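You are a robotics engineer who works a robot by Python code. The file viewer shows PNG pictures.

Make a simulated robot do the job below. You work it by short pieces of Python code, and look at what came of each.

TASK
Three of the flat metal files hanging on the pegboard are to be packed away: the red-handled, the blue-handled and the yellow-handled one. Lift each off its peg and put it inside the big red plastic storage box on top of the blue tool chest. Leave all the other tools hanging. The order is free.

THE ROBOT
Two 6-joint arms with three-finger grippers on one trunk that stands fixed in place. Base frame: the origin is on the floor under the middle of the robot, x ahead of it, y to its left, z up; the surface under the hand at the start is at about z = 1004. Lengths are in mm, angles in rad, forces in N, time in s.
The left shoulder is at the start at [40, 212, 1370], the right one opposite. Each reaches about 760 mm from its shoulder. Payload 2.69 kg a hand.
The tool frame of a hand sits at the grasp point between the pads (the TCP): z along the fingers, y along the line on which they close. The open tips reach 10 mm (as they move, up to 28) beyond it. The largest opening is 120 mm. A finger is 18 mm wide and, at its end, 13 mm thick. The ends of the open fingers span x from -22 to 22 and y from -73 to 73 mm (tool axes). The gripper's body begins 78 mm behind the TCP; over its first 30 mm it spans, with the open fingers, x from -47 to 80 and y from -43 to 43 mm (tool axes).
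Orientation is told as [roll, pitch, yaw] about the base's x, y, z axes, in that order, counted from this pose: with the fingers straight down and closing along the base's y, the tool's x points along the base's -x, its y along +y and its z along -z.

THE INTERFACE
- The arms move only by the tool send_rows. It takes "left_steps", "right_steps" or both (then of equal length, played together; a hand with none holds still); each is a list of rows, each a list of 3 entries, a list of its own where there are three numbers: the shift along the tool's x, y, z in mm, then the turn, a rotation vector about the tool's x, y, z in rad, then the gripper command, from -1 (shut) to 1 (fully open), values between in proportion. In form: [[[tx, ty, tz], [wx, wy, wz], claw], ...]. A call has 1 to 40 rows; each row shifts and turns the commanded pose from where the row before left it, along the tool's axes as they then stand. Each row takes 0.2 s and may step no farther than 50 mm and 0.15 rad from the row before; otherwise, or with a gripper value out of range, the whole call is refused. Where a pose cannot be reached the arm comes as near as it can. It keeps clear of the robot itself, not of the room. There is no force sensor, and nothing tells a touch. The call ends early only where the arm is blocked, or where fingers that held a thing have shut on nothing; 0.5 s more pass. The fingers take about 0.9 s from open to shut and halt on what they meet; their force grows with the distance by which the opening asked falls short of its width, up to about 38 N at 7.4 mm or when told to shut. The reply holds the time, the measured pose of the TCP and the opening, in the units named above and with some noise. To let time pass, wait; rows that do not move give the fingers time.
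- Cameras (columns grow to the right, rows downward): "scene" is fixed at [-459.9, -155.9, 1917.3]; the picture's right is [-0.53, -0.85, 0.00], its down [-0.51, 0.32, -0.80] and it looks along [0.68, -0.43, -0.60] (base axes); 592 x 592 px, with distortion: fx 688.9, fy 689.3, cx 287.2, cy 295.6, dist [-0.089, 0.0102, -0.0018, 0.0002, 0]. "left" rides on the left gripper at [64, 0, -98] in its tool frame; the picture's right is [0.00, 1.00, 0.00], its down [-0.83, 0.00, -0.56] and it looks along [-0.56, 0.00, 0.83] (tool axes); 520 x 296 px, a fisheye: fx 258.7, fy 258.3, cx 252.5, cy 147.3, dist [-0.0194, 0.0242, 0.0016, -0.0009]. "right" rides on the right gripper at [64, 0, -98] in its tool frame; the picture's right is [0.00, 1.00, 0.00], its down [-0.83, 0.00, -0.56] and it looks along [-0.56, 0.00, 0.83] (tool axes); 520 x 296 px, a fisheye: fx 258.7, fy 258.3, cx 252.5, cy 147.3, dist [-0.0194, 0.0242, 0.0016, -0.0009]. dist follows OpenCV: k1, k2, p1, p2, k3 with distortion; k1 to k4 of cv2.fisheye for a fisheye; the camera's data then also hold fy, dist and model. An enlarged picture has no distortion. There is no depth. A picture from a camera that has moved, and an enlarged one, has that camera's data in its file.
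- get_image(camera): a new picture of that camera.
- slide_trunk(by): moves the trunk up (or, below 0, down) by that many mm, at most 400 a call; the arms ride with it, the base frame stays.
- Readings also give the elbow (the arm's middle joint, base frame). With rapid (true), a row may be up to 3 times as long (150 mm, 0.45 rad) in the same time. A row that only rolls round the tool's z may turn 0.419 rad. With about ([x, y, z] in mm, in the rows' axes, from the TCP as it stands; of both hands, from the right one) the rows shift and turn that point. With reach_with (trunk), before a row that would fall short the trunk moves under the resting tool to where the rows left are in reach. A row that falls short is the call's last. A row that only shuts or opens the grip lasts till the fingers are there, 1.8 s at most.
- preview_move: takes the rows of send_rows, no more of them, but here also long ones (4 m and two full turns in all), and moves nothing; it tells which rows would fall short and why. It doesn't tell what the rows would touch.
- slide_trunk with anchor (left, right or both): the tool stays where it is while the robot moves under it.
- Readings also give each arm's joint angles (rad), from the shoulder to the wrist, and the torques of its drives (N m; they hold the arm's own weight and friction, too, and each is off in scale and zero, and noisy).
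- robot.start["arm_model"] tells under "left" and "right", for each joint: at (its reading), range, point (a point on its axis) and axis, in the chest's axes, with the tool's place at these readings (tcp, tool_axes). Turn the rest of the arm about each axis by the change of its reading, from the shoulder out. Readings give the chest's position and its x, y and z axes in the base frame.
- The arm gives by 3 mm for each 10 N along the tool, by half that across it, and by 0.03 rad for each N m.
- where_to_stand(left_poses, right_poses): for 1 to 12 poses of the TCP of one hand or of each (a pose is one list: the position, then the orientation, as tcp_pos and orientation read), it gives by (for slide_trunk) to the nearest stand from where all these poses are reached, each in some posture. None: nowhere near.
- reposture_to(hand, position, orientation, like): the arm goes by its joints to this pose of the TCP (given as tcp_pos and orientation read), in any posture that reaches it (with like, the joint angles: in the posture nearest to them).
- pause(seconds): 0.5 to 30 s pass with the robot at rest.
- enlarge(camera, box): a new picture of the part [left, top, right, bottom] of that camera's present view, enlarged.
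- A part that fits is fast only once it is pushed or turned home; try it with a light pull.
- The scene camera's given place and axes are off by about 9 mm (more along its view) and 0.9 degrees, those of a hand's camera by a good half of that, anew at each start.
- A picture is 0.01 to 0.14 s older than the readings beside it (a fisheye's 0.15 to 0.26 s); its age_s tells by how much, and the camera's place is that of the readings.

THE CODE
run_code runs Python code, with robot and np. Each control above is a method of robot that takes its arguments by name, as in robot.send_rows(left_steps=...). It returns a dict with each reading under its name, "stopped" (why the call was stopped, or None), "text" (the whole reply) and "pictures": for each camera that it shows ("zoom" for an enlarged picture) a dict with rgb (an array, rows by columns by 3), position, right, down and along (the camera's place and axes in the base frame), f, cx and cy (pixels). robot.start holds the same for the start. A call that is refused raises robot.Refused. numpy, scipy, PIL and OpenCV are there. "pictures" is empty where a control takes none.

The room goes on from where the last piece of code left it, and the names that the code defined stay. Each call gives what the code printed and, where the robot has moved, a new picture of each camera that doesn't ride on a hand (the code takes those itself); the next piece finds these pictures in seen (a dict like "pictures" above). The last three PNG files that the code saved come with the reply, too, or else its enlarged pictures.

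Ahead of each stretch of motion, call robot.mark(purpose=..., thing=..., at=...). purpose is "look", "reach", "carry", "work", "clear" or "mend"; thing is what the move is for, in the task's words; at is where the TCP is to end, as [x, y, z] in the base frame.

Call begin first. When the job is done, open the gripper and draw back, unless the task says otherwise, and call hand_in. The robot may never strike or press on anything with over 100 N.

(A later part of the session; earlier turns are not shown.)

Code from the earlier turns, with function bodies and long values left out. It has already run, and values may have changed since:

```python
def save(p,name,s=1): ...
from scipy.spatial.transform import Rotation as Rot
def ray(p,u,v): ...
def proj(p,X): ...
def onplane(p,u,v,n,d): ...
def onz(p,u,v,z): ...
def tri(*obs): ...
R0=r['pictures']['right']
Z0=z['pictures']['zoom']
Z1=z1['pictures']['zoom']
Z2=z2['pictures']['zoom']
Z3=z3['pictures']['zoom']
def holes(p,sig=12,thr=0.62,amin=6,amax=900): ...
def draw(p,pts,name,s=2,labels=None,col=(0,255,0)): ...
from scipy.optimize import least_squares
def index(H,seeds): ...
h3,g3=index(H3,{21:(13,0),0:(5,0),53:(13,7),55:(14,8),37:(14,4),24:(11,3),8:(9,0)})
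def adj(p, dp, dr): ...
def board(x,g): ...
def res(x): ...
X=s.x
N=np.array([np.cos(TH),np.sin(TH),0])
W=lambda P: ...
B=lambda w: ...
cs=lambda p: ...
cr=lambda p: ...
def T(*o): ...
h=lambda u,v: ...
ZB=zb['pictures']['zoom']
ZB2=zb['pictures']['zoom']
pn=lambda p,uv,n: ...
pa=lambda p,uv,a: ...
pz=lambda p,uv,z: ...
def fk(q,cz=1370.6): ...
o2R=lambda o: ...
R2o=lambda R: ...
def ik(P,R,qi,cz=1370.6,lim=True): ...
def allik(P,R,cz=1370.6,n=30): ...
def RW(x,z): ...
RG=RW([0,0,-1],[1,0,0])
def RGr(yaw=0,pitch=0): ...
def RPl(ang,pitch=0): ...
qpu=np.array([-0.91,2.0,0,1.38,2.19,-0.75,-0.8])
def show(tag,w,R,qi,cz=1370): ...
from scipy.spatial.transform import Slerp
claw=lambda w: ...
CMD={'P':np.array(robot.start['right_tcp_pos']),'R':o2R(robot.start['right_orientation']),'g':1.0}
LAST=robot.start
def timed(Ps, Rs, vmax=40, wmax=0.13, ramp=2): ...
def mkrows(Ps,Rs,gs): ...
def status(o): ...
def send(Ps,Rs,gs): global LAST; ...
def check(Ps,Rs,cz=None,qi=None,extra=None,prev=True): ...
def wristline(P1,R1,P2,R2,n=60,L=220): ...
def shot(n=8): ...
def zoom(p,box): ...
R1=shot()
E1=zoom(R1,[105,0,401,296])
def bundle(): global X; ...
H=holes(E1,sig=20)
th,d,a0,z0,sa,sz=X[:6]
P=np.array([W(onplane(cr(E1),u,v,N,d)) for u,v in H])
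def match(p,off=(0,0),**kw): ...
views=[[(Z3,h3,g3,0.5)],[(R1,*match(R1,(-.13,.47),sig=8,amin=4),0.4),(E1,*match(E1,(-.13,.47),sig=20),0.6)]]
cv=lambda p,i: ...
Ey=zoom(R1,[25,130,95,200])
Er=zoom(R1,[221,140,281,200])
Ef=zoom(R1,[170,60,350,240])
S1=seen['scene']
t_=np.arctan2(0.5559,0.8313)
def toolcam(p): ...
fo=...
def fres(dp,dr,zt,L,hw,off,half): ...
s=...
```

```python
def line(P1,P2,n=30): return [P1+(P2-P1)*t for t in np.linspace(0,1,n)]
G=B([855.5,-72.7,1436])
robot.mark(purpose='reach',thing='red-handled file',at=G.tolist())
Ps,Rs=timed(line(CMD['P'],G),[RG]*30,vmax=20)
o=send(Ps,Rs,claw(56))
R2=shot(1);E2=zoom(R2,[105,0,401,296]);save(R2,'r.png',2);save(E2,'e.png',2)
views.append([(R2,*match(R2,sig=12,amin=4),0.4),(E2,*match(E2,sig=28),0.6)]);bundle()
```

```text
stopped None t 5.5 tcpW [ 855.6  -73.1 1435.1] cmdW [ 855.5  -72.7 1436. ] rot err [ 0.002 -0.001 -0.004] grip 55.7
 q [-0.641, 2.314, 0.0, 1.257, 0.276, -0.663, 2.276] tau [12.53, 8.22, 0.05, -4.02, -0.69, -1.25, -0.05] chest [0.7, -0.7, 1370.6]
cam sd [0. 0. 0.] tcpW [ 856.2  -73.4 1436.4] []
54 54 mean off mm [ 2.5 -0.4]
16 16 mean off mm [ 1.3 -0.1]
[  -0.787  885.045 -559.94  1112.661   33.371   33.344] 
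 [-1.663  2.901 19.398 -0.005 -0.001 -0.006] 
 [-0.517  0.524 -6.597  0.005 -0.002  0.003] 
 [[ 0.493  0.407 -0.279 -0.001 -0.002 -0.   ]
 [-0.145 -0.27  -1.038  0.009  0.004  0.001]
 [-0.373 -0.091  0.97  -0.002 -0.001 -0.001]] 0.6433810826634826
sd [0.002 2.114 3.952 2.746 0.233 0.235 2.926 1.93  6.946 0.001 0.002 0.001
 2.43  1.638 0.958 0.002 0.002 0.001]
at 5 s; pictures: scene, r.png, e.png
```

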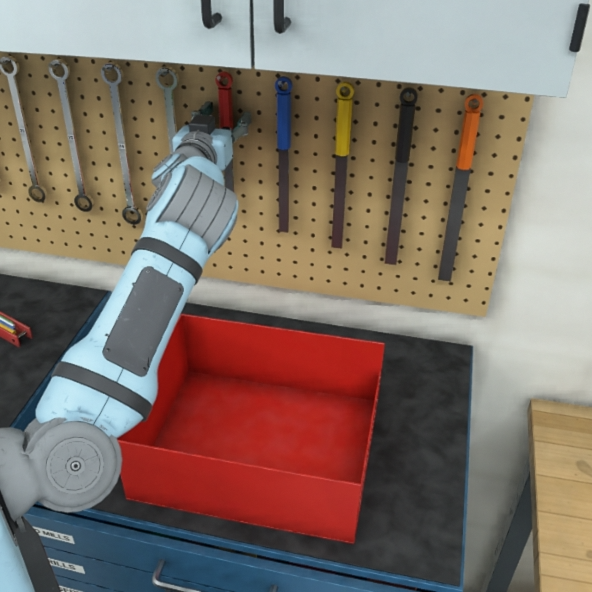

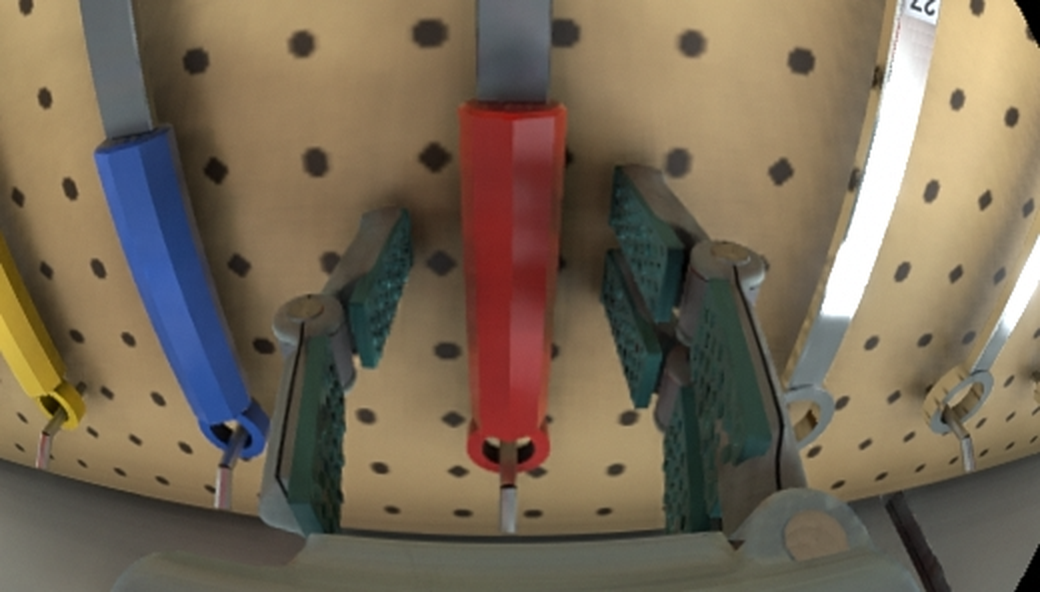

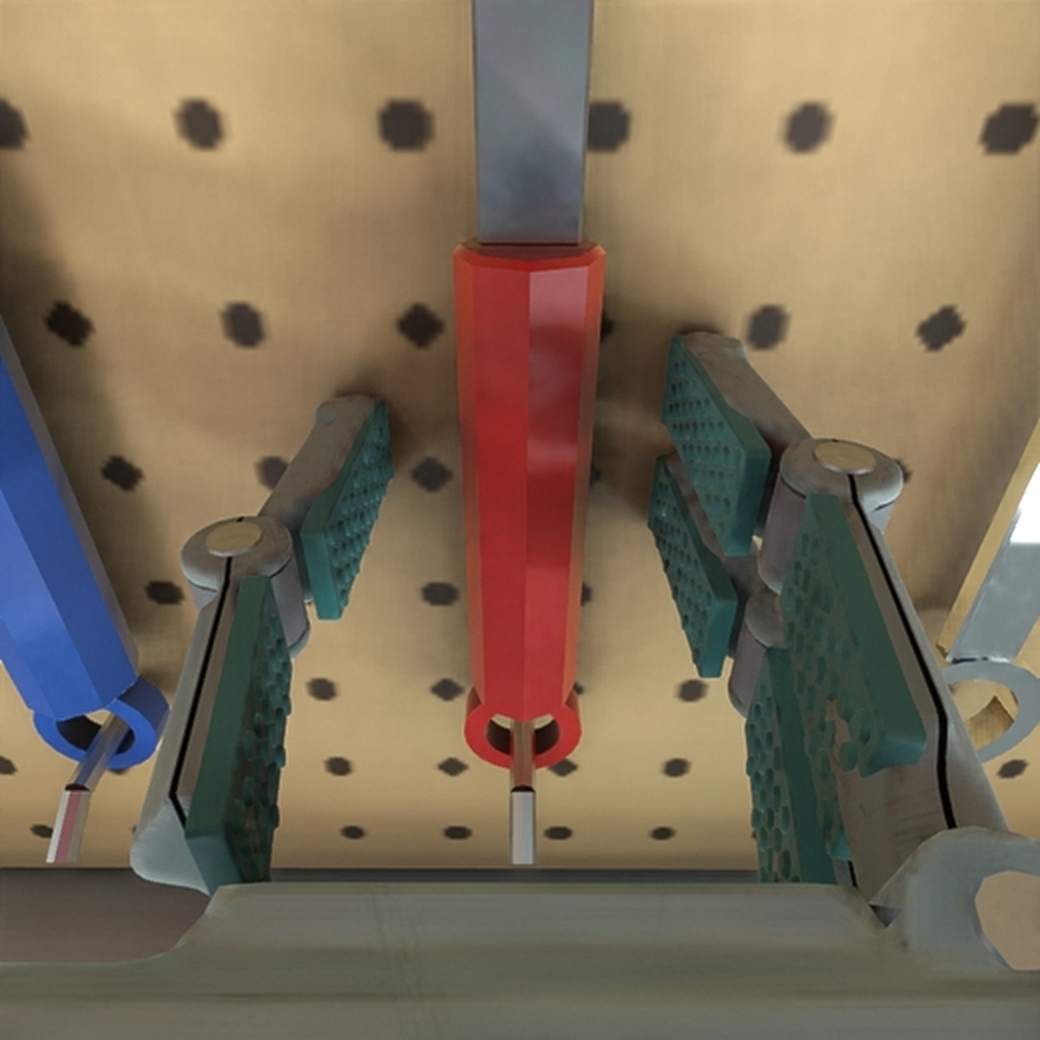

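```python
o=send([CMD['P']],[CMD['R']],-1)
R3=shot(1);E3=zoom(R3,[105,0,401,296]);save(E3,'e.png',2)
print('red ring c',T((cs(Z1),113,153),(cv(Er,1),*h(527,424))),'tip',T((cs(Z1),82,135),(cv(Er,1),*h(526,892))))
print('blue tip',T((cs(Z1),441,167),(cv(E2,2),*h(62,862))),'red tip',T((cs(Z1),82,135),(cv(E2,2),*h(523,864))))
print('yel tip',T((cs(Z2),253,141),(cv(Ey,1),*h(535,692))))
print('box BL top',T((cs(ZB),*h(310,131)),(cv(ZB2,0),*h(602,794))))
print('box BL floor',T((cs(ZB),*h(340,350)),(cv(ZB2,0),*h(668,670))))
for zt in (1141,):
  print([pz(cs(ZB),h(*uv),zt) for uv in [(310,131),(1096,243),(1016,799),(62,628)]])
for zt in (1004,):
  print([pz(cs(ZB),h(*uv),zt) for uv in [(91,855),(982,1028)]])
print('red tip',T((cs(Z0),*h(123.5,660.5)),(cv(Z3,0),*h(541,584.5))))
print('blue tip',T((cs(Z0),*h(328.5,723)),(cv(Z3,0),*h(343.5,450))))
print('yel tip',T((cs(Z0),*h(534.5,784.5)),(cv(Z3,0),*h(110,291))))
```

```text
stopped None t 6.2 tcpW [ 855.6  -73.  1435. ] cmdW [ 855.5  -72.7 1436. ] rot err [-0.    -0.002 -0.003] grip 23.1
 q [-0.641, 2.314, 0.0, 1.258, 0.274, -0.665, 2.279] tau [11.34, 7.87, 0.1, -4.23, -0.53, -1.02, -0.04] chest [0.7, -0.8, 1370.6]
cam sd [0. 0. 0.] tcpW [ 856.1  -73.3 1436.3] []
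red ring c (array([ 863.8,  -73.4, 1504.7]), array([0.4, 0.4])) tip (array([ 838.9,  -73.2, 1518.2]), array([0.2, 0.2]))
blue tip (array([ 839. , -175.2, 1518.3]), array([0.6, 0.6])) red tip (array([ 838.9,  -73.2, 1518.2]), array([0.2, 0.2]))
yel tip (array([ 839. , -276.9, 1518.3]), array([0.6, 0.6]))
box BL top (array([ 684.3,  -31.8, 1141.9]), array([0.4, 0.4]))
box BL floor (array([ 681. ,  -35.5, 1008.4]), array([0.8, 0.8]))
[array([ 685.8,  -31.6, 1141. ]), array([ 691.7, -392.6, 1141. ]), array([ 390.5, -400.5, 1141. ]), array([ 385.1,  -45.2, 1141. ])]
[array([ 383.7,  -36.9, 1004. ]), array([ 389.3, -397.5, 1004. ])]
red tip (array([ 867.3,  -73.4, 1243.3]), array([0., 0.]))
blue tip (array([ 868. , -175.2, 1222.6]), array([0.3, 0.3]))
yel tip (array([ 867.1, -276.9, 1203.3]), array([0.2, 0.2]))
at 6 s; pictures: scene, e.png
```

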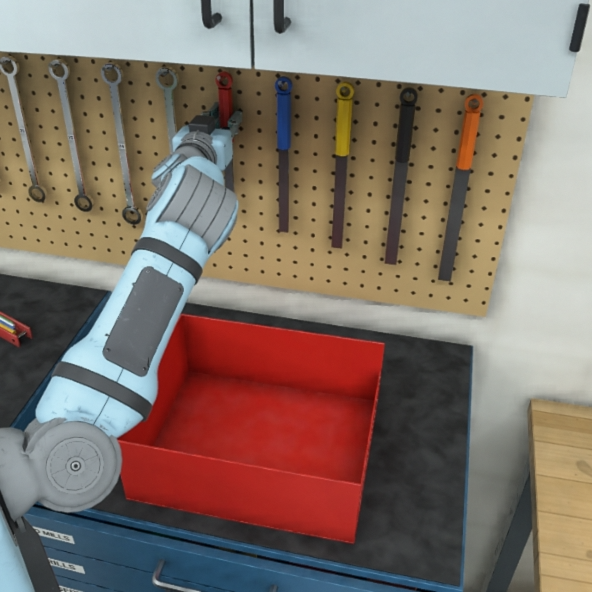

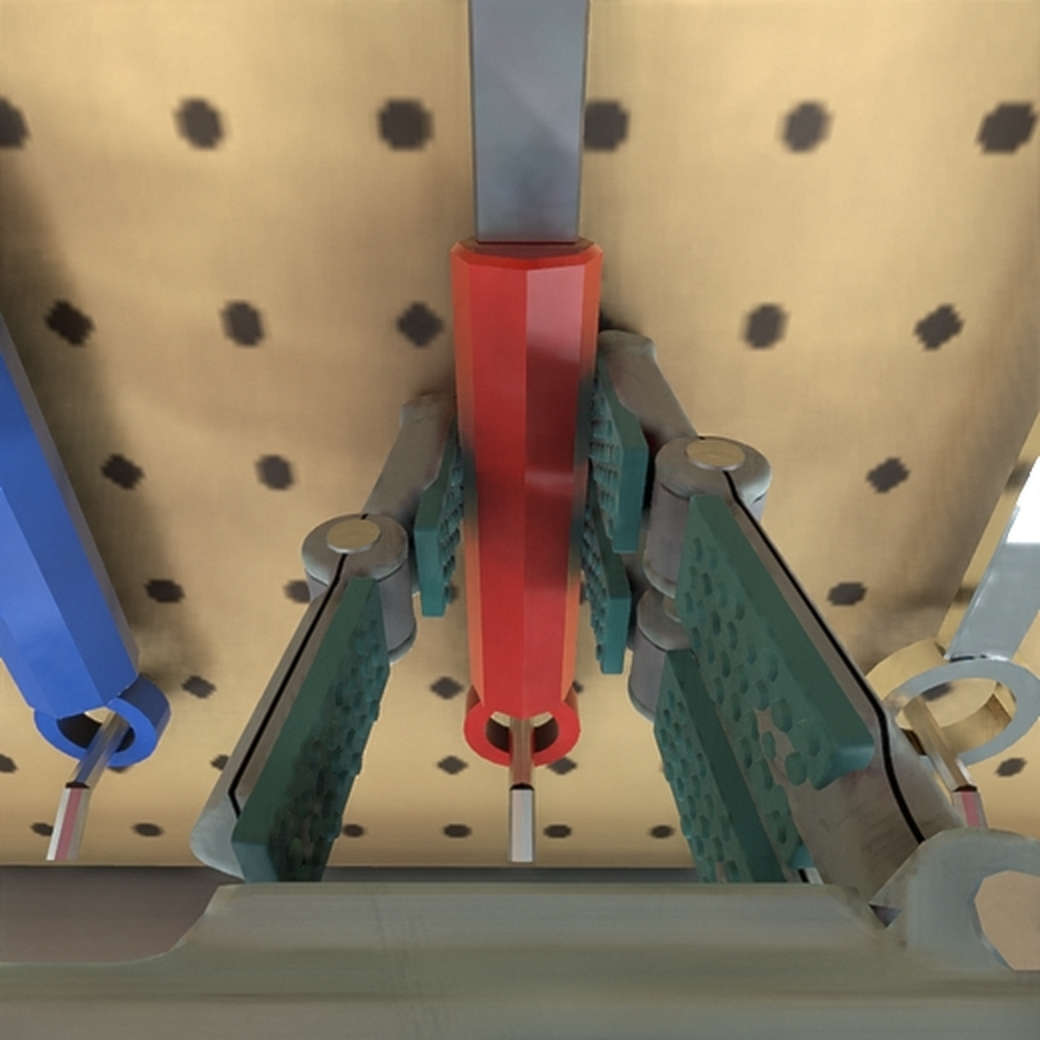

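```python
OFF=[(0,2.5),(-2,5.5),(-7,7),(-14,8),(-22,9.5),(-31,12),(-42,14),(-50,14.5)]
def liftoff(thing,OFF=OFF):
    P=CMD['P'].copy();Ps=[P+B([dn,0,dz]) for dn,dz in OFF]
    robot.mark(purpose='carry',thing=thing,at=Ps[-1].tolist())
    return send(Ps,[CMD['R']]*len(Ps),-1)
o=liftoff('red-handled file')
R4=shot(1);save(R4,'r.png',2)
save(robot.enlarge(camera='scene',box=[170,50,310,190])['pictures']['zoom'],'z.png')
```

```text
stopped None t 8.3 tcpW [ 804.7  -73.4 1449.3] cmdW [ 805.5  -72.7 1450.5] rot err [-0.    -0.    -0.002] grip 23.1
 q [-0.386, 2.225, 0.0, 1.578, 0.293, -0.862, 2.093] tau [10.4, 10.28, 0.08, -3.73, -1.12, -1.02, 0.0] chest [0.6, -0.9, 1370.5]
cam sd [0. 0. 0.] tcpW [ 805.9  -74.  1448.8] []
at 8 s; pictures: scene, r.png, z.png
```

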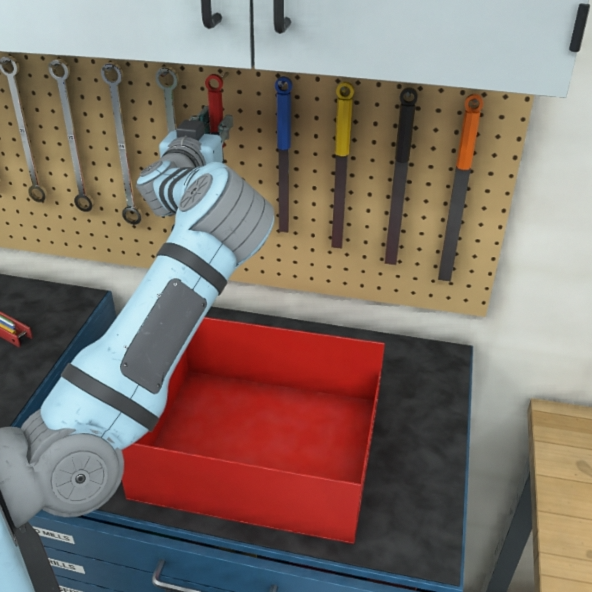

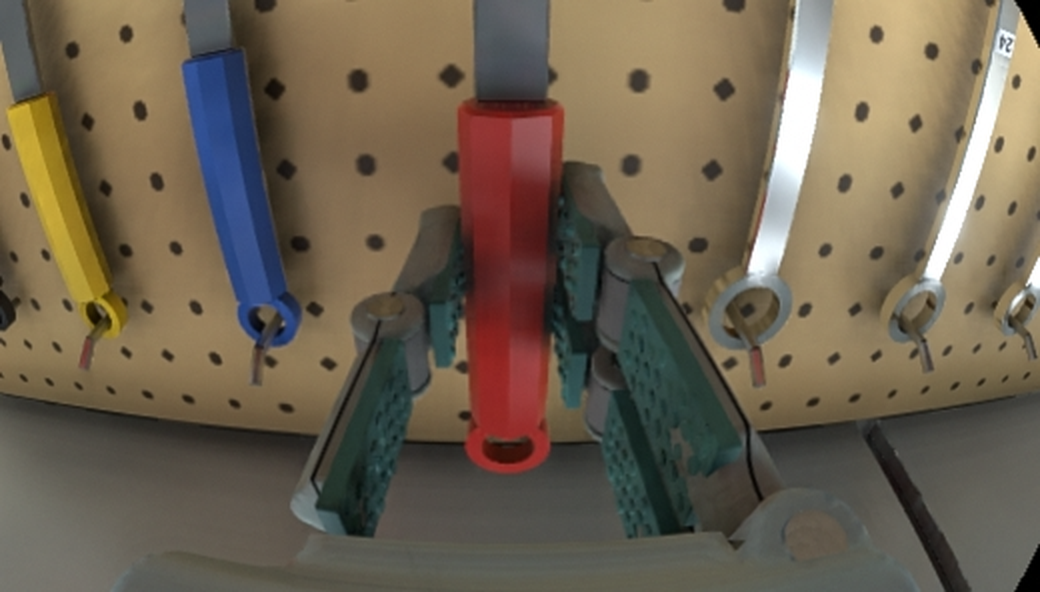

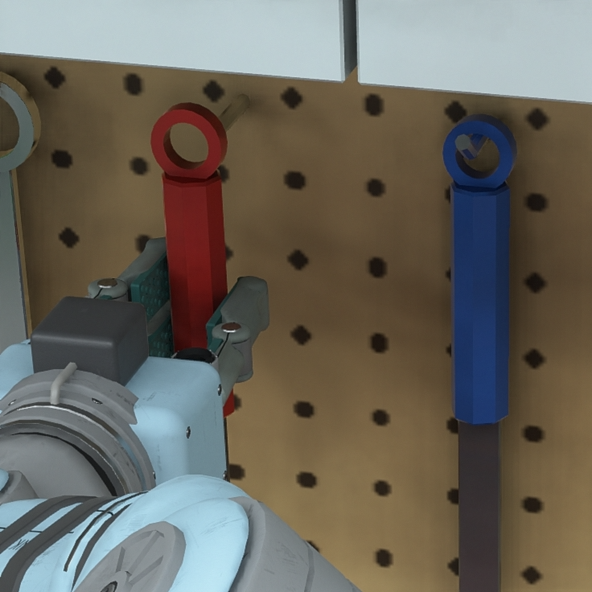

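```python
def RP(ang,tilt=0):
    # blade to the right, turned by ang toward the robot; tilt>0 leans the wrist toward the wall
    t,p=np.radians([ang,tilt]);b=np.array([-np.sin(t),-np.cos(t),0]);m=np.array([np.cos(t),-np.sin(t),0])
    return RW(b,np.array([0,0,-np.cos(p)])-np.sin(p)*m)
def bez(C,ts):
    C=np.array(C,float);from math import comb;k=len(C)-1
    return np.array([sum(comb(k,i)*t**i*(1-t)**(k-i)*C[i] for i in range(k+1)) for t in ts])
def swing(P1,R1,P2,R2,via=(),t0=0,t1=1,n=120,L=220):
    ts=np.linspace(0,1,n);u=np.clip((ts-t0)/(t1-t0),0,1)
    if t0>0 and t1<1: u=u*u*(3-2*u)
    elif t1<1: u=np.sin(u*np.pi/2)
    elif t0>0: u=1-np.cos(u*np.pi/2)
    Rs=Slerp([0,1],Rot.from_matrix([R1,R2]))(np.clip(u,0,1)).as_matrix()
    w=bez([P1-L*R1[:,2],*[B(v) for v in via],P2-L*R2[:,2]],ts)
    return [a+L*r[:,2] for a,r in zip(w,Rs)],list(Rs)
FT={'red':193,'blue':213,'yellow':233}
ends=lambda c:[(FT[c],0,12),(-83,0,12)]
PA=B([548,-138,1175]);RA=RP(15,8)
Ps,Rs=timed(*swing(CMD['P'],CMD['R'],PA,RA))
q=check(Ps,Rs,extra=ends('red'))
PP=B([535,-138,1041]);RPP=RP(15,6)
P2,R2_=timed(*swing(PA,RA,PP,RPP),vmax=30)
check(P2,R2_,qi=q,extra=ends('red'),prev=False)
print(robot.preview_move(right_steps=mkrows(Ps+P2,Rs+R2_,-1))['text'])
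```

```text
[ 805.  -69. 1443.] e0 [-0.39  2.23  1.58  0.31 -0.83  2.07] wr [ 585.  -74. 1449.] el [ 409. -220. 1525.] [ 812.  -73. 1250.] [ 820.  -67. 1525.]
[ 804.  -63. 1427.] e0 [-0.38  2.21  1.58  0.34 -0.76  1.99] wr [ 585.  -77. 1447.] el [ 410. -224. 1522.] [ 799.  -73. 1234.] [ 823.  -57. 1509.]
[ 799.  -54. 1403.] e0 [-0.37  2.18  1.59  0.42 -0.67  1.85] wr [ 584.  -82. 1443.] el [ 410. -230. 1518.] [ 779.  -77. 1212.] [ 824.  -42. 1482.]
[ 792.  -46. 1379.] e0 [-0.36  2.16  1.6   0.53 -0.6   1.68] wr [ 584.  -86. 1440.] el [ 410. -236. 1513.] [ 757.  -82. 1192.] [ 823.  -28. 1455.]
[ 782.  -41. 1355.] e0 [-0.34  2.13  1.61  0.68 -0.53  1.46] wr [ 583.  -91. 1436.] el [ 410. -242. 1508.] [ 734.  -91. 1174.] [ 818.  -16. 1426.]
[ 769.  -37. 1331.] e0 [-0.33  2.1   1.62  0.88 -0.5   1.2 ] wr [ 583.  -96. 1433.] el [ 410. -248. 1502.] [ 710. -101. 1159.] [ 810.   -5. 1398.]
[ 755.  -36. 1308.] e0 [-0.31  2.07  1.62  1.1  -0.49  0.92] wr [ 582. -100. 1429.] el [ 410. -254. 1496.] [ 685. -114. 1145.] [ 798.    3. 1369.]
[ 738.  -36. 1286.] e0 [-0.3   2.04  1.63  1.31 -0.52  0.64] wr [ 582. -105. 1426.] el [ 410. -260. 1490.] [ 661. -129. 1135.] [ 784.    9. 1340.]
[ 720.  -39. 1266.] e0 [-0.28  2.01  1.64  1.49 -0.58  0.4 ] wr [ 581. -109. 1422.] el [ 410. -266. 1483.] [ 637. -146. 1127.] [ 767.   12. 1313.]
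[ 700.  -44. 1247.] e0 [-0.26  1.98  1.64  1.62 -0.66  0.21] wr [ 581. -114. 1418.] el [ 409. -272. 1476.] [ 613. -164. 1122.] [ 747.   13. 1287.]
[ 679.  -52. 1229.] e0 [-0.23  1.94  1.65  1.72 -0.76  0.06] wr [ 580. -119. 1415.] el [ 409. -279. 1468.] [ 591. -185. 1120.] [ 725.   11. 1262.]
[ 657.  -61. 1214.] e0 [-0.21  1.9   1.65  1.77 -0.88 -0.07] wr [ 580. -123. 1411.] el [ 408. -285. 1458.] [ 570. -206. 1121.] [ 701.    6. 1239.]
[ 635.  -73. 1202.] e0 [-0.18  1.86  1.66  1.81 -1.01 -0.16] wr [ 579. -128. 1408.] el [ 407. -291. 1448.] [ 551. -229. 1124.] [ 676.   -2. 1219.]
[ 613.  -87. 1191.] e0 [-0.14  1.81  1.66  1.82 -1.15 -0.25] wr [ 579. -132. 1404.] el [ 407. -297. 1436.] [ 533. -252. 1131.] [ 649.  -12. 1200.]
[ 590. -102. 1183.] e0 [-0.09  1.75  1.67  1.81 -1.31 -0.31] wr [ 579. -137. 1400.] el [ 406. -303. 1421.] [ 519. -276. 1139.] [ 622.  -25. 1185.]
[ 569. -119. 1178.] e0 [-0.01  1.67  1.67  1.76 -1.5  -0.37] wr [ 578. -141. 1397.] el [ 405. -308. 1399.] [ 506. -300. 1150.] [ 595.  -40. 1173.]
[ 555. -132. 1176.] e1 [ 0.09  1.57  1.67  1.7  -1.68 -0.39] wr [ 579. -144. 1394.] el [ 406. -310. 1373.] [ 499. -316. 1159.] [ 577.  -51. 1166.]
[ 548. -138. 1175.] e2 [ 0.08  1.57  1.66  1.71 -1.72 -0.42] wr [ 579. -144. 1393.] el [ 406. -310. 1373.] [ 496. -324. 1163.] [ 568.  -57. 1163.]
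right hand would fall short: row 18 (row 18: the arm can't take that pose from this posture; short by 12.0 mm and 0.035 rad; the last pose is in reach with the trunk moved by -50.0 mm; with reach_with the robot looks for a place from which the rows are in reach)
[ 547. -138. 1166.] e3 [ 0.05  1.57  1.67  1.7  -1.69 -0.42] wr [ 579. -143. 1384.] el [ 406. -310. 1372.] [ 496. -324. 1154.] [ 567.  -57. 1154.]
[ 545. -138. 1148.] e4 [-0.02  1.57  1.67  1.69 -1.62 -0.42] wr [ 578. -141. 1366.] el [ 406. -310. 1370.] [ 494. -324. 1136.] [ 565.  -57. 1136.]
[ 543. -138. 1121.] e5 [-0.12  1.57  1.69  1.67 -1.52 -0.42] wr [ 574. -140. 1339.] el [ 406. -310. 1367.] [ 491. -324. 1109.] [ 563.  -57. 1109.]
[ 540. -138. 1095.] e3 [-0.22  1.57  1.7   1.66 -1.41 -0.41] wr [ 569. -141. 1313.] el [ 405. -310. 1365.] [ 489. -324. 1083.] [ 560.  -57. 1083.]
[ 538. -138. 1068.] e0 [-0.32  1.57  1.71  1.63 -1.3  -0.4 ] wr [ 562. -144. 1287.] el [ 405. -310. 1362.] [ 486. -324. 1056.] [ 558.  -57. 1056.]
[ 536. -138. 1050.] e0 [-0.21  1.4   1.71  1.48 -1.43 -0.4 ] wr [ 559. -144. 1269.] el [ 396. -314. 1317.] [ 485. -324. 1038.] [ 556.  -57. 1038.]
[ 535. -138. 1041.] e0 [-0.19  1.36  1.7   1.43 -1.45 -0.41] wr [ 557. -144. 1260.] el [ 393. -313. 1305.] [ 484. -324. 1029.] [ 555.  -58. 1029.]
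right hand would fall short: row 18, 21 (row 18: the arm can't take that pose from this posture; short by 12.0 mm and 0.035 rad; another posture of the arm reaches the last pose; with reach_with the robot looks for a place from which the rows are in reach)
at 8 s; pictures: scene
```

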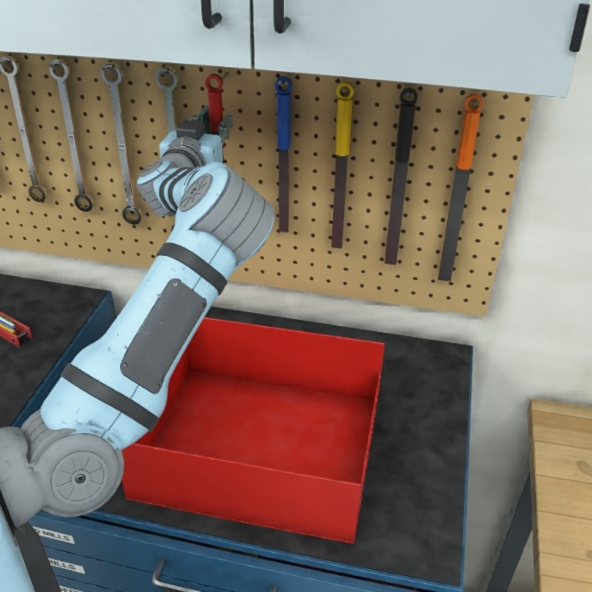

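```python
def jline(P1,R1,P2,R2,qi,qe,cz,n=120):
    q1,e1=ik(P1,R1,qi,cz);q2,e2=ik(P2,R2,qe,cz);assert e1<0.5 and e2<0.5,(e1,e2)
    o=[fk(q1+(q2-q1)*t,cz) for t in np.linspace(0,1,n)]
    return [x[0] for x in o],[Rot.from_matrix(x[1]).as_matrix() for x in o]
OBS={'back':([682,-397,1004],[692,-31,1142]),'front':([383,-400,1004],[393,-36,1142]),'left':([383,-43,1004],[688,-31,1142]),'right':([388,-401,1004],[692,-389,1142]),
     'tools':([854,-520,1160],[900,600,1500]),'pegs':([837,-520,1500],[900,600,1525]),'cab':([540,-600,1600],[900,600,2200])}
def cloud(c,w=24):
    pts=[]
    if c: pts+=[(x,y,12) for x in np.linspace(-83,FT[c],20) for y in (-12,12)]
    pts+=[(x,s*(w/2+13),z) for x in (-22,22) for s in (-1,1) for z in (28,0)]+[(x,s*(w/2+25),-30) for x in (-22,22) for s in (-1,1)]
    pts+=[(x,y,z) for x in (-47,0,80) for y in (-43,43) for z in (-78,-108)]+[(x,y,-130) for x in (-62,80) for y in (-45,45)]
    return np.array(pts,float)
def clear(Ps,Rs,c,w=24):
    pts=np.concatenate([W(p+cloud(c,w)@r.T) for p,r in zip(Ps,Rs)])
    print({k:round(float(np.linalg.norm(np.maximum(0,np.maximum(np.array(lo)-pts,pts-np.array(hi))),axis=1).min())) for k,(lo,hi) in OBS.items()})
PA=B([572,-138,1178]);RA=RP(15,8)
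qn=np.array(LAST['right_joint angles'])
D=jline(CMD['P'],CMD['R'],PA,RA,qn,qpu,1370.5);clear(*D,'red')
Ps,Rs=timed(*D)
q=check(Ps,Rs,extra=ends('red'),prev=False)
PP=B([540,-138,1042]);RPP=RP(15,8)
D2=swing(PA,RA,PP,RPP,via=[(597,-146,1330)]);clear(*D2,'red')
P2,R2_=timed(*D2,vmax=30)
check(P2,R2_,qi=q,extra=ends('red'),prev=False)
print(robot.preview_move(right_steps=mkrows(Ps+P2,Rs+R2_,-1))['text'])
```

```text
{'back': 30, 'front': 119, 'left': 28, 'right': 65, 'tools': 16, 'pegs': 8, 'cab': 67}
[ 806.  -80. 1445.] e0 [-0.39  2.23  1.57  0.33 -0.87  2.05] wr [ 586.  -74. 1450.] el [ 409. -220. 1525.] [ 814.  -86. 1252.] [ 820.  -78. 1528.]
[ 806.  -95. 1434.] e0 [-0.39  2.21  1.57  0.4  -0.89  1.94] wr [ 587.  -78. 1448.] el [ 410. -223. 1523.] [ 804. -110. 1241.] [ 824.  -90. 1516.]
[ 804. -115. 1416.] e0 [-0.38  2.19  1.57  0.5  -0.93  1.77] wr [ 588.  -83. 1446.] el [ 410. -228. 1519.] [ 786. -145. 1226.] [ 829. -105. 1496.]
[ 800. -133. 1397.] e0 [-0.37  2.17  1.56  0.6  -0.96  1.62] wr [ 589.  -88. 1443.] el [ 411. -233. 1515.] [ 763. -175. 1212.] [ 832. -118. 1473.]
[ 794. -149. 1377.] e0 [-0.36  2.15  1.56  0.7  -0.99  1.46] wr [ 591.  -93. 1441.] el [ 411. -237. 1510.] [ 737. -202. 1200.] [ 834. -130. 1449.]
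[ 786. -162. 1357.] e0 [-0.36  2.13  1.56  0.8  -1.02  1.31] wr [ 592.  -97. 1438.] el [ 411. -241. 1506.] [ 710. -225. 1191.] [ 834. -140. 1422.]
[ 777. -173. 1337.] e0 [-0.35  2.11  1.56  0.89 -1.05  1.17] wr [ 593. -102. 1436.] el [ 412. -245. 1502.] [ 682. -244. 1185.] [ 832. -147. 1395.]
[ 766. -181. 1318.] e0 [-0.34  2.09  1.55  0.98 -1.07  1.02] wr [ 594. -106. 1433.] el [ 412. -249. 1498.] [ 655. -260. 1181.] [ 827. -153. 1368.]
[ 754. -187. 1299.] e0 [-0.34  2.07  1.55  1.07 -1.1   0.88] wr [ 595. -110. 1430.] el [ 412. -252. 1494.] [ 629. -274. 1179.] [ 820. -156. 1340.]
[ 740. -191. 1281.] e0 [-0.33  2.05  1.55  1.16 -1.13  0.75] wr [ 596. -113. 1427.] el [ 412. -256. 1490.] [ 606. -286. 1180.] [ 810. -156. 1313.]
[ 726. -193. 1264.] e0 [-0.32  2.03  1.55  1.24 -1.16  0.61] wr [ 596. -117. 1425.] el [ 412. -259. 1486.] [ 585. -296. 1181.] [ 797. -155. 1287.]
[ 711. -193. 1248.] e0 [-0.32  2.02  1.55  1.32 -1.18  0.48] wr [ 597. -121. 1422.] el [ 412. -262. 1482.] [ 567. -304. 1184.] [ 783. -151. 1262.]
[ 696. -191. 1234.] e0 [-0.31  2.    1.54  1.41 -1.21  0.35] wr [ 598. -124. 1419.] el [ 412. -265. 1478.] [ 552. -311. 1187.] [ 766. -145. 1240.]
[ 680. -188. 1221.] e0 [-0.3   1.98  1.54  1.49 -1.23  0.23] wr [ 598. -127. 1416.] el [ 412. -268. 1474.] [ 540. -318. 1189.] [ 747. -137. 1220.]
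[ 664. -184. 1210.] e0 [-0.3   1.97  1.54  1.56 -1.26  0.1 ] wr [ 599. -130. 1413.] el [ 412. -271. 1471.] [ 531. -323. 1191.] [ 727. -128. 1202.]
[ 649. -178. 1200.] e0 [-0.29  1.95  1.54  1.64 -1.28 -0.02] wr [ 600. -133. 1411.] el [ 412. -273. 1467.] [ 525. -327. 1191.] [ 705. -118. 1188.]
[ 633. -171. 1193.] e0 [-0.29  1.93  1.54  1.72 -1.3  -0.14] wr [ 600. -136. 1408.] el [ 412. -276. 1463.] [ 521. -329. 1189.] [ 683. -106. 1177.]
[ 617. -164. 1187.] e0 [-0.28  1.92  1.53  1.79 -1.33 -0.25] wr [ 600. -138. 1405.] el [ 412. -278. 1459.] [ 519. -331. 1186.] [ 660.  -94. 1170.]
[ 602. -156. 1182.] e0 [-0.28  1.9   1.53  1.86 -1.35 -0.37] wr [ 601. -141. 1402.] el [ 412. -280. 1455.] [ 519. -330. 1181.] [ 637.  -82. 1165.]
[ 587. -147. 1179.] e0 [-0.27  1.89  1.53  1.93 -1.37 -0.48] wr [ 601. -144. 1399.] el [ 412. -283. 1451.] [ 519. -328. 1175.] [ 614.  -69. 1164.]
[ 577. -141. 1178.] e0 [-0.27  1.88  1.53  1.98 -1.39 -0.55] wr [ 602. -145. 1397.] el [ 412. -284. 1449.] [ 520. -326. 1169.] [ 599.  -61. 1165.]
[ 572. -138. 1178.] e0 [-0.27  1.87  1.53  2.   -1.39 -0.59] wr [ 602. -146. 1396.] el [ 412. -285. 1448.] [ 520. -324. 1166.] [ 592.  -57. 1166.]
{'back': 65, 'front': 84, 'left': 11, 'right': 62, 'tools': 205, 'pegs': 274, 'cab': 287}
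[ 571. -138. 1169.] e0 [-0.28  1.86  1.54  1.99 -1.37 -0.59] wr [ 601. -146. 1387.] el [ 413. -285. 1444.] [ 520. -324. 1157.] [ 591.  -57. 1157.]
[ 569. -138. 1150.] e0 [-0.32  1.84  1.55  1.97 -1.33 -0.58] wr [ 599. -146. 1368.] el [ 415. -286. 1436.] [ 517. -324. 1138.] [ 589.  -57. 1138.]
[ 564. -138. 1122.] e0 [-0.39  1.82  1.57  1.94 -1.25 -0.57] wr [ 594. -146. 1341.] el [ 417. -285. 1426.] [ 513. -324. 1111.] [ 584.  -57. 1111.]
[ 558. -138. 1095.] e0 [-0.48  1.81  1.6   1.93 -1.15 -0.56] wr [ 587. -146. 1313.] el [ 421. -283. 1420.] [ 506. -324. 1083.] [ 578.  -57. 1083.]
[ 550. -138. 1068.] e0 [-0.59  1.83  1.62  1.94 -1.04 -0.55] wr [ 579. -146. 1287.] el [ 425. -277. 1417.] [ 498. -324. 1056.] [ 569.  -57. 1056.]
[ 543. -138. 1051.] e0 [-0.67  1.85  1.63  1.96 -0.95 -0.55] wr [ 573. -146. 1269.] el [ 429. -271. 1416.] [ 492. -324. 1039.] [ 563.  -57. 1039.]
[ 540. -138. 1042.] e0 [-0.72  1.86  1.63  1.97 -0.9  -0.55] wr [ 570. -146. 1260.] el [ 431. -267. 1415.] [ 488. -324. 1030.] [ 560.  -57. 1030.]
every row is in reach
at 8 s; pictures: scene
```

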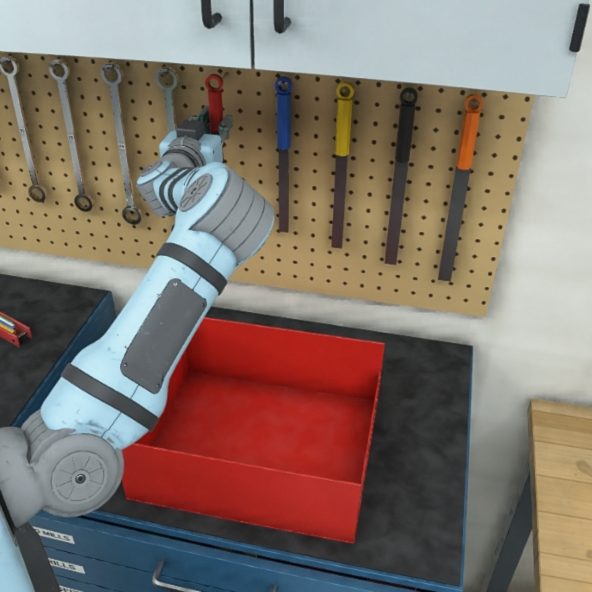

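```python
def bump(D,off,k=3):
    ts=np.linspace(0,1,len(D[0]));b=ts*(1-ts)**k;b/=b.max()
    return [p+B(off)*x for p,x in zip(D[0],b)],D[1]
Db=bump(D,[-22,8,0]);clear(*Db,'red')
Ps,Rs=timed(*Db,wmax=0.14)
pv=robot.preview_move(right_steps=mkrows(Ps,Rs,-1))['text'];print(pv,len(Ps))
assert 'every row' in pv
robot.mark(purpose='carry',thing='red-handled file',at=PP.tolist())
o=send(Ps,Rs,-1)
R5=shot(1);save(R5,'r.png',2)
ZB5=robot.enlarge(camera='scene',box=[105,250,405,550])['pictures']['zoom'];save(ZB5,'z.png',2)
```

```text
{'back': 31, 'front': 119, 'left': 28, 'right': 65, 'tools': 20, 'pegs': 19, 'cab': 67}
every row is in reach 21
stopped None t 13.0 tcpW [ 572.3 -141.1 1179.5] cmdW [ 572. -138. 1178.] rot err [-0.002  0.    -0.   ] grip 23.1
 q [-0.253, 1.864, 0.0, 1.52, 1.995, -1.412, -0.599] tau [8.22, 10.05, 0.04, -0.57, -0.08, -0.48, 0.02] chest [0.5, -1.0, 1370.6]
cam sd [0. 0. 0.] tcpW [ 572.9 -140.4 1178.4] []
at 13 s; pictures: scene, r.png, z.png
```

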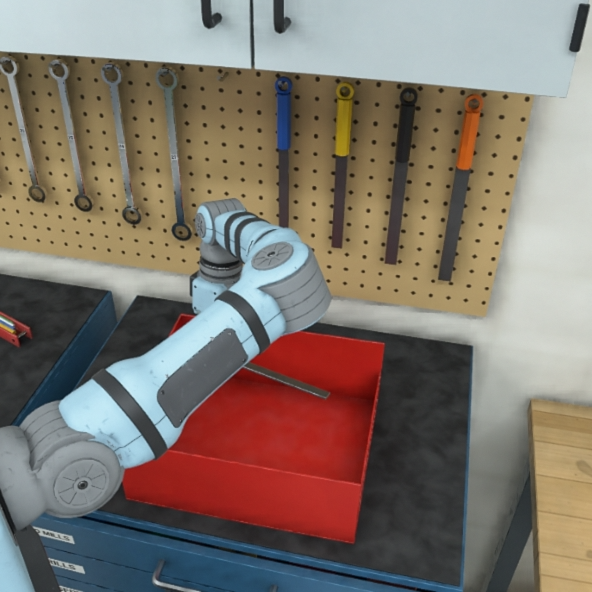

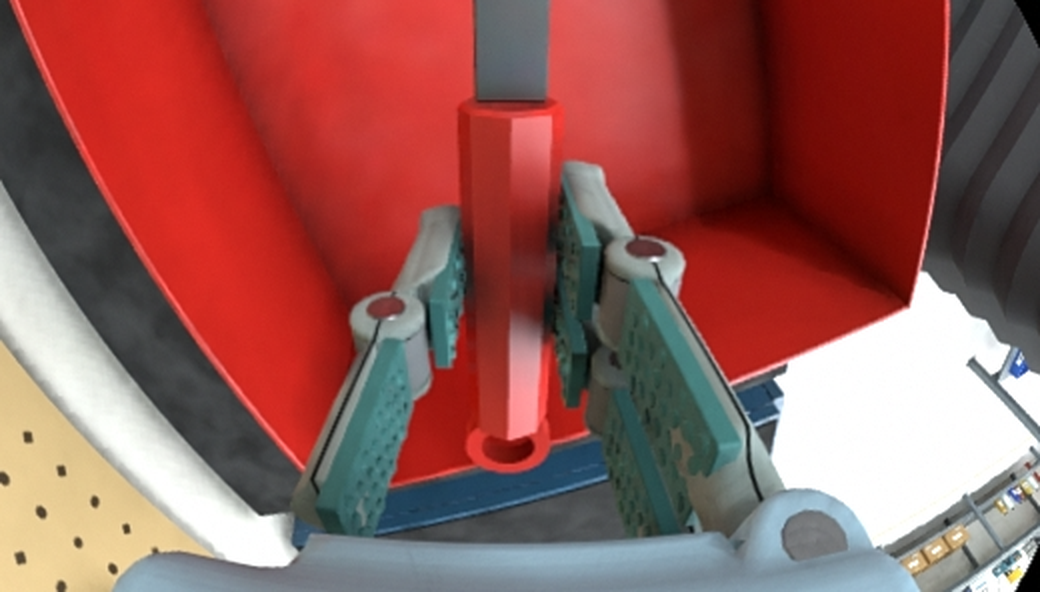

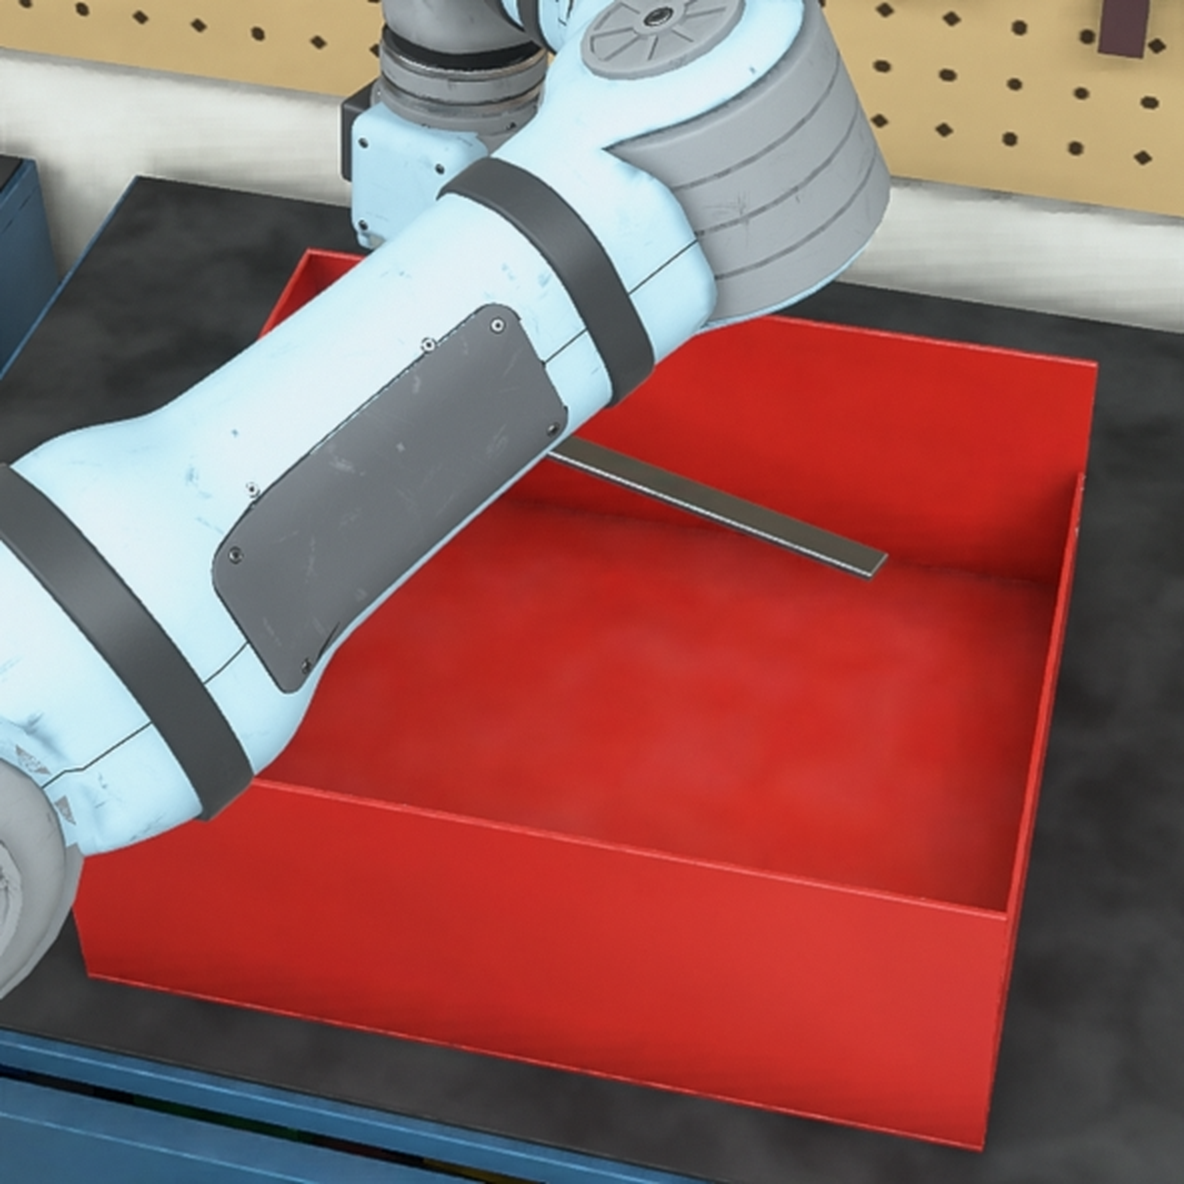

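```python
c5=cr(R5)
print('rim',[pz(c5,h(*uv),1141) for uv in [(911,305),(735,383),(570,441),(395,487),(300,470),(140,260),(12,0),(948,0)]])
print('floor corner',[pz(c5,h(772,197),z_) for z_ in (1000,1008,1016)],pa(c5,h(772,197),-41))
print('floor back edge',[pn(c5,h(*uv),683) for uv in [(205,0),(262,160),(345,295)]])
Rm=o2R(LAST['right_orientation']);tp=np.array(LAST['right_tcp_pos'])
print('tip predicted px',proj(cs(ZB5),tp+Rm@[193,0,12])*2,'seen (879,565)', pz(cs(ZB5),h(879,565),1167))
E5=zoom(R5,[330,50,470,190]);save(E5,'e.png',2)
```

```text
rim [array([ 378. ,  -34.9, 1141. ]), array([ 489.5,  -32.3, 1141. ]), array([ 568.1,  -31.1, 1141. ]), array([ 649.3,  -31. , 1141. ]), array([ 684.4,  -56.6, 1141. ]), array([ 687.1, -169.8, 1141. ]), array([ 687.3, -266.1, 1141. ]), array([ 380. , -185.2, 1141. ])]
floor corner [array([ 379.2,  -32.4, 1000. ]), array([ 384.7,  -37.5, 1008. ]), array([ 390.1,  -42.5, 1016. ])] [ 388.5  -41.  1013.6]
floor back edge [array([ 683. , -254.7, 1000.6]), array([ 683. , -158.7, 1013.2]), array([683. , -47.7, 987.9])]
tip predicted px [[880.087 566.67 ]] seen (879,565) [ 522.4 -326.2 1167. ]
at 13 s; pictures: e.png
```

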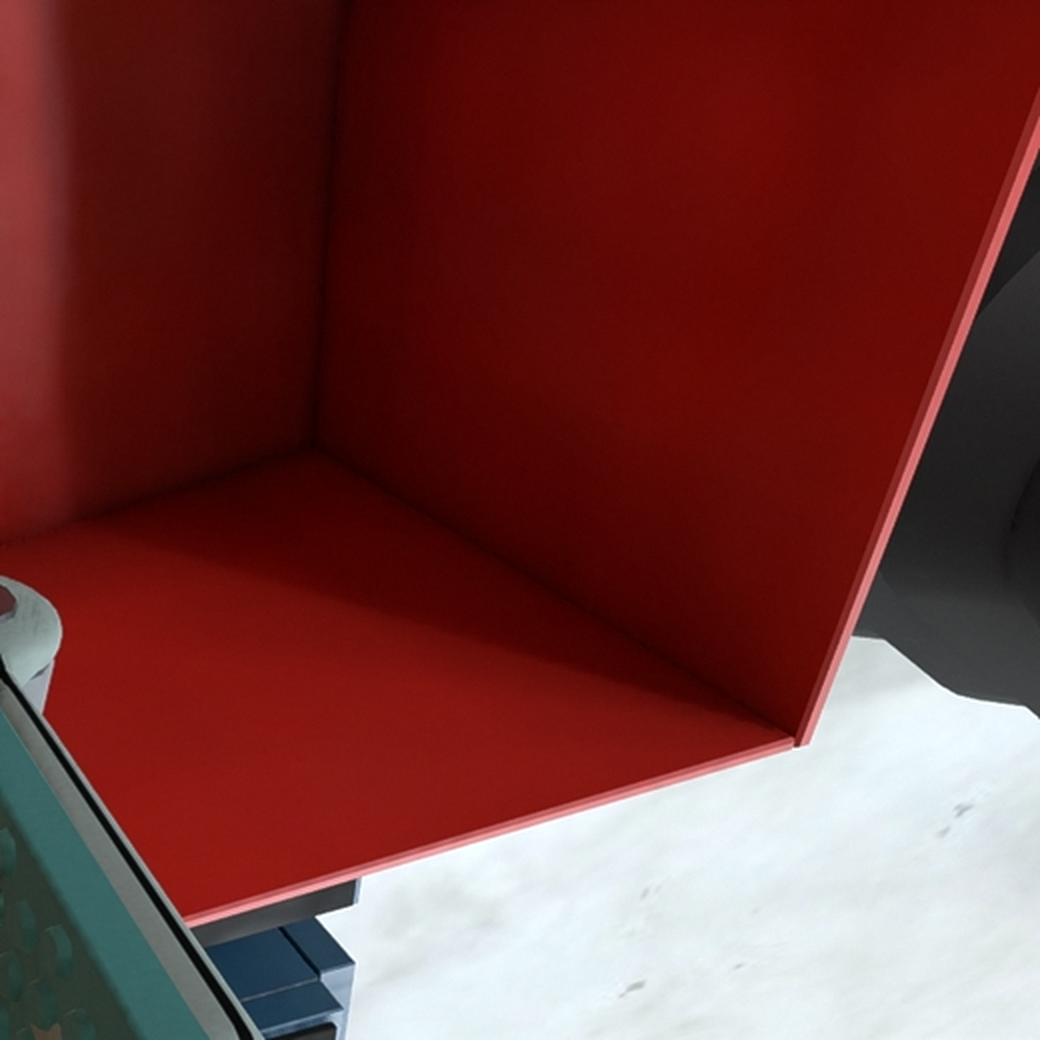

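```python
OBS['left']=([383,-39,1004],[688,-29,1142])
PP=B([540,-136,1040]);RPP=RP(15,7)
D2=swing(CMD['P'],CMD['R'],PP,RPP,via=[(597,-145,1330)]);clear(*D2,'red')
P2,R2_=timed(*D2,vmax=30)
pv=robot.preview_move(right_steps=mkrows(P2,R2_,-1))['text'];print(pv);assert 'every row' in pv
robot.mark(purpose='carry',thing='red-handled file',at=PP.tolist())
o=send(P2,R2_,-1)
R6=shot(1);save(R6,'r0.png',2)
if not o['stopped'] and np.linalg.norm(np.array(o['right_tcp_pos'])-PP)<6:
    robot.mark(purpose='clear',thing='red-handled file',at=PP.tolist())
    o=send([CMD['P']],[CMD['R']],claw(44))
    R7=shot(1);save(R7,'r1.png',2)
```

```text
{'back': 65, 'front': 84, 'left': 13, 'right': 62, 'tools': 205, 'pegs': 274, 'cab': 287}
every row is in reach
stopped None t 14.8 tcpW [ 540.2 -137.9 1040.6] cmdW [ 540. -136. 1040.] rot err [ 0.005 -0.002 -0.002] grip 23.1
 q [-0.684, 1.829, 0.0, 1.655, 1.897, -0.918, -0.504] tau [7.98, 8.6, 0.2, -0.51, 0.29, -0.37, -0.11] chest [0.8, -0.9, 1370.6]
cam sd [0. 0. 0.] tcpW [ 542.3 -138.2 1041.3] []
stopped None t 15.3 tcpW [ 540.4 -137.7 1040.5] cmdW [ 540. -136. 1040.] rot err [ 0.005 -0.002 -0.002] grip 44.2
 q [-0.691, 1.834, 0.0, 1.651, 1.906, -0.913, -0.51] tau [7.46, 8.12, 0.31, -0.23, 0.18, -0.27, -0.04] chest [0.6, -0.7, 1370.6]
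cam sd [0. 0. 0.] tcpW [ 542.5 -137.9 1041.2] []
at 15 s; pictures: scene, r0.png, r1.png
```

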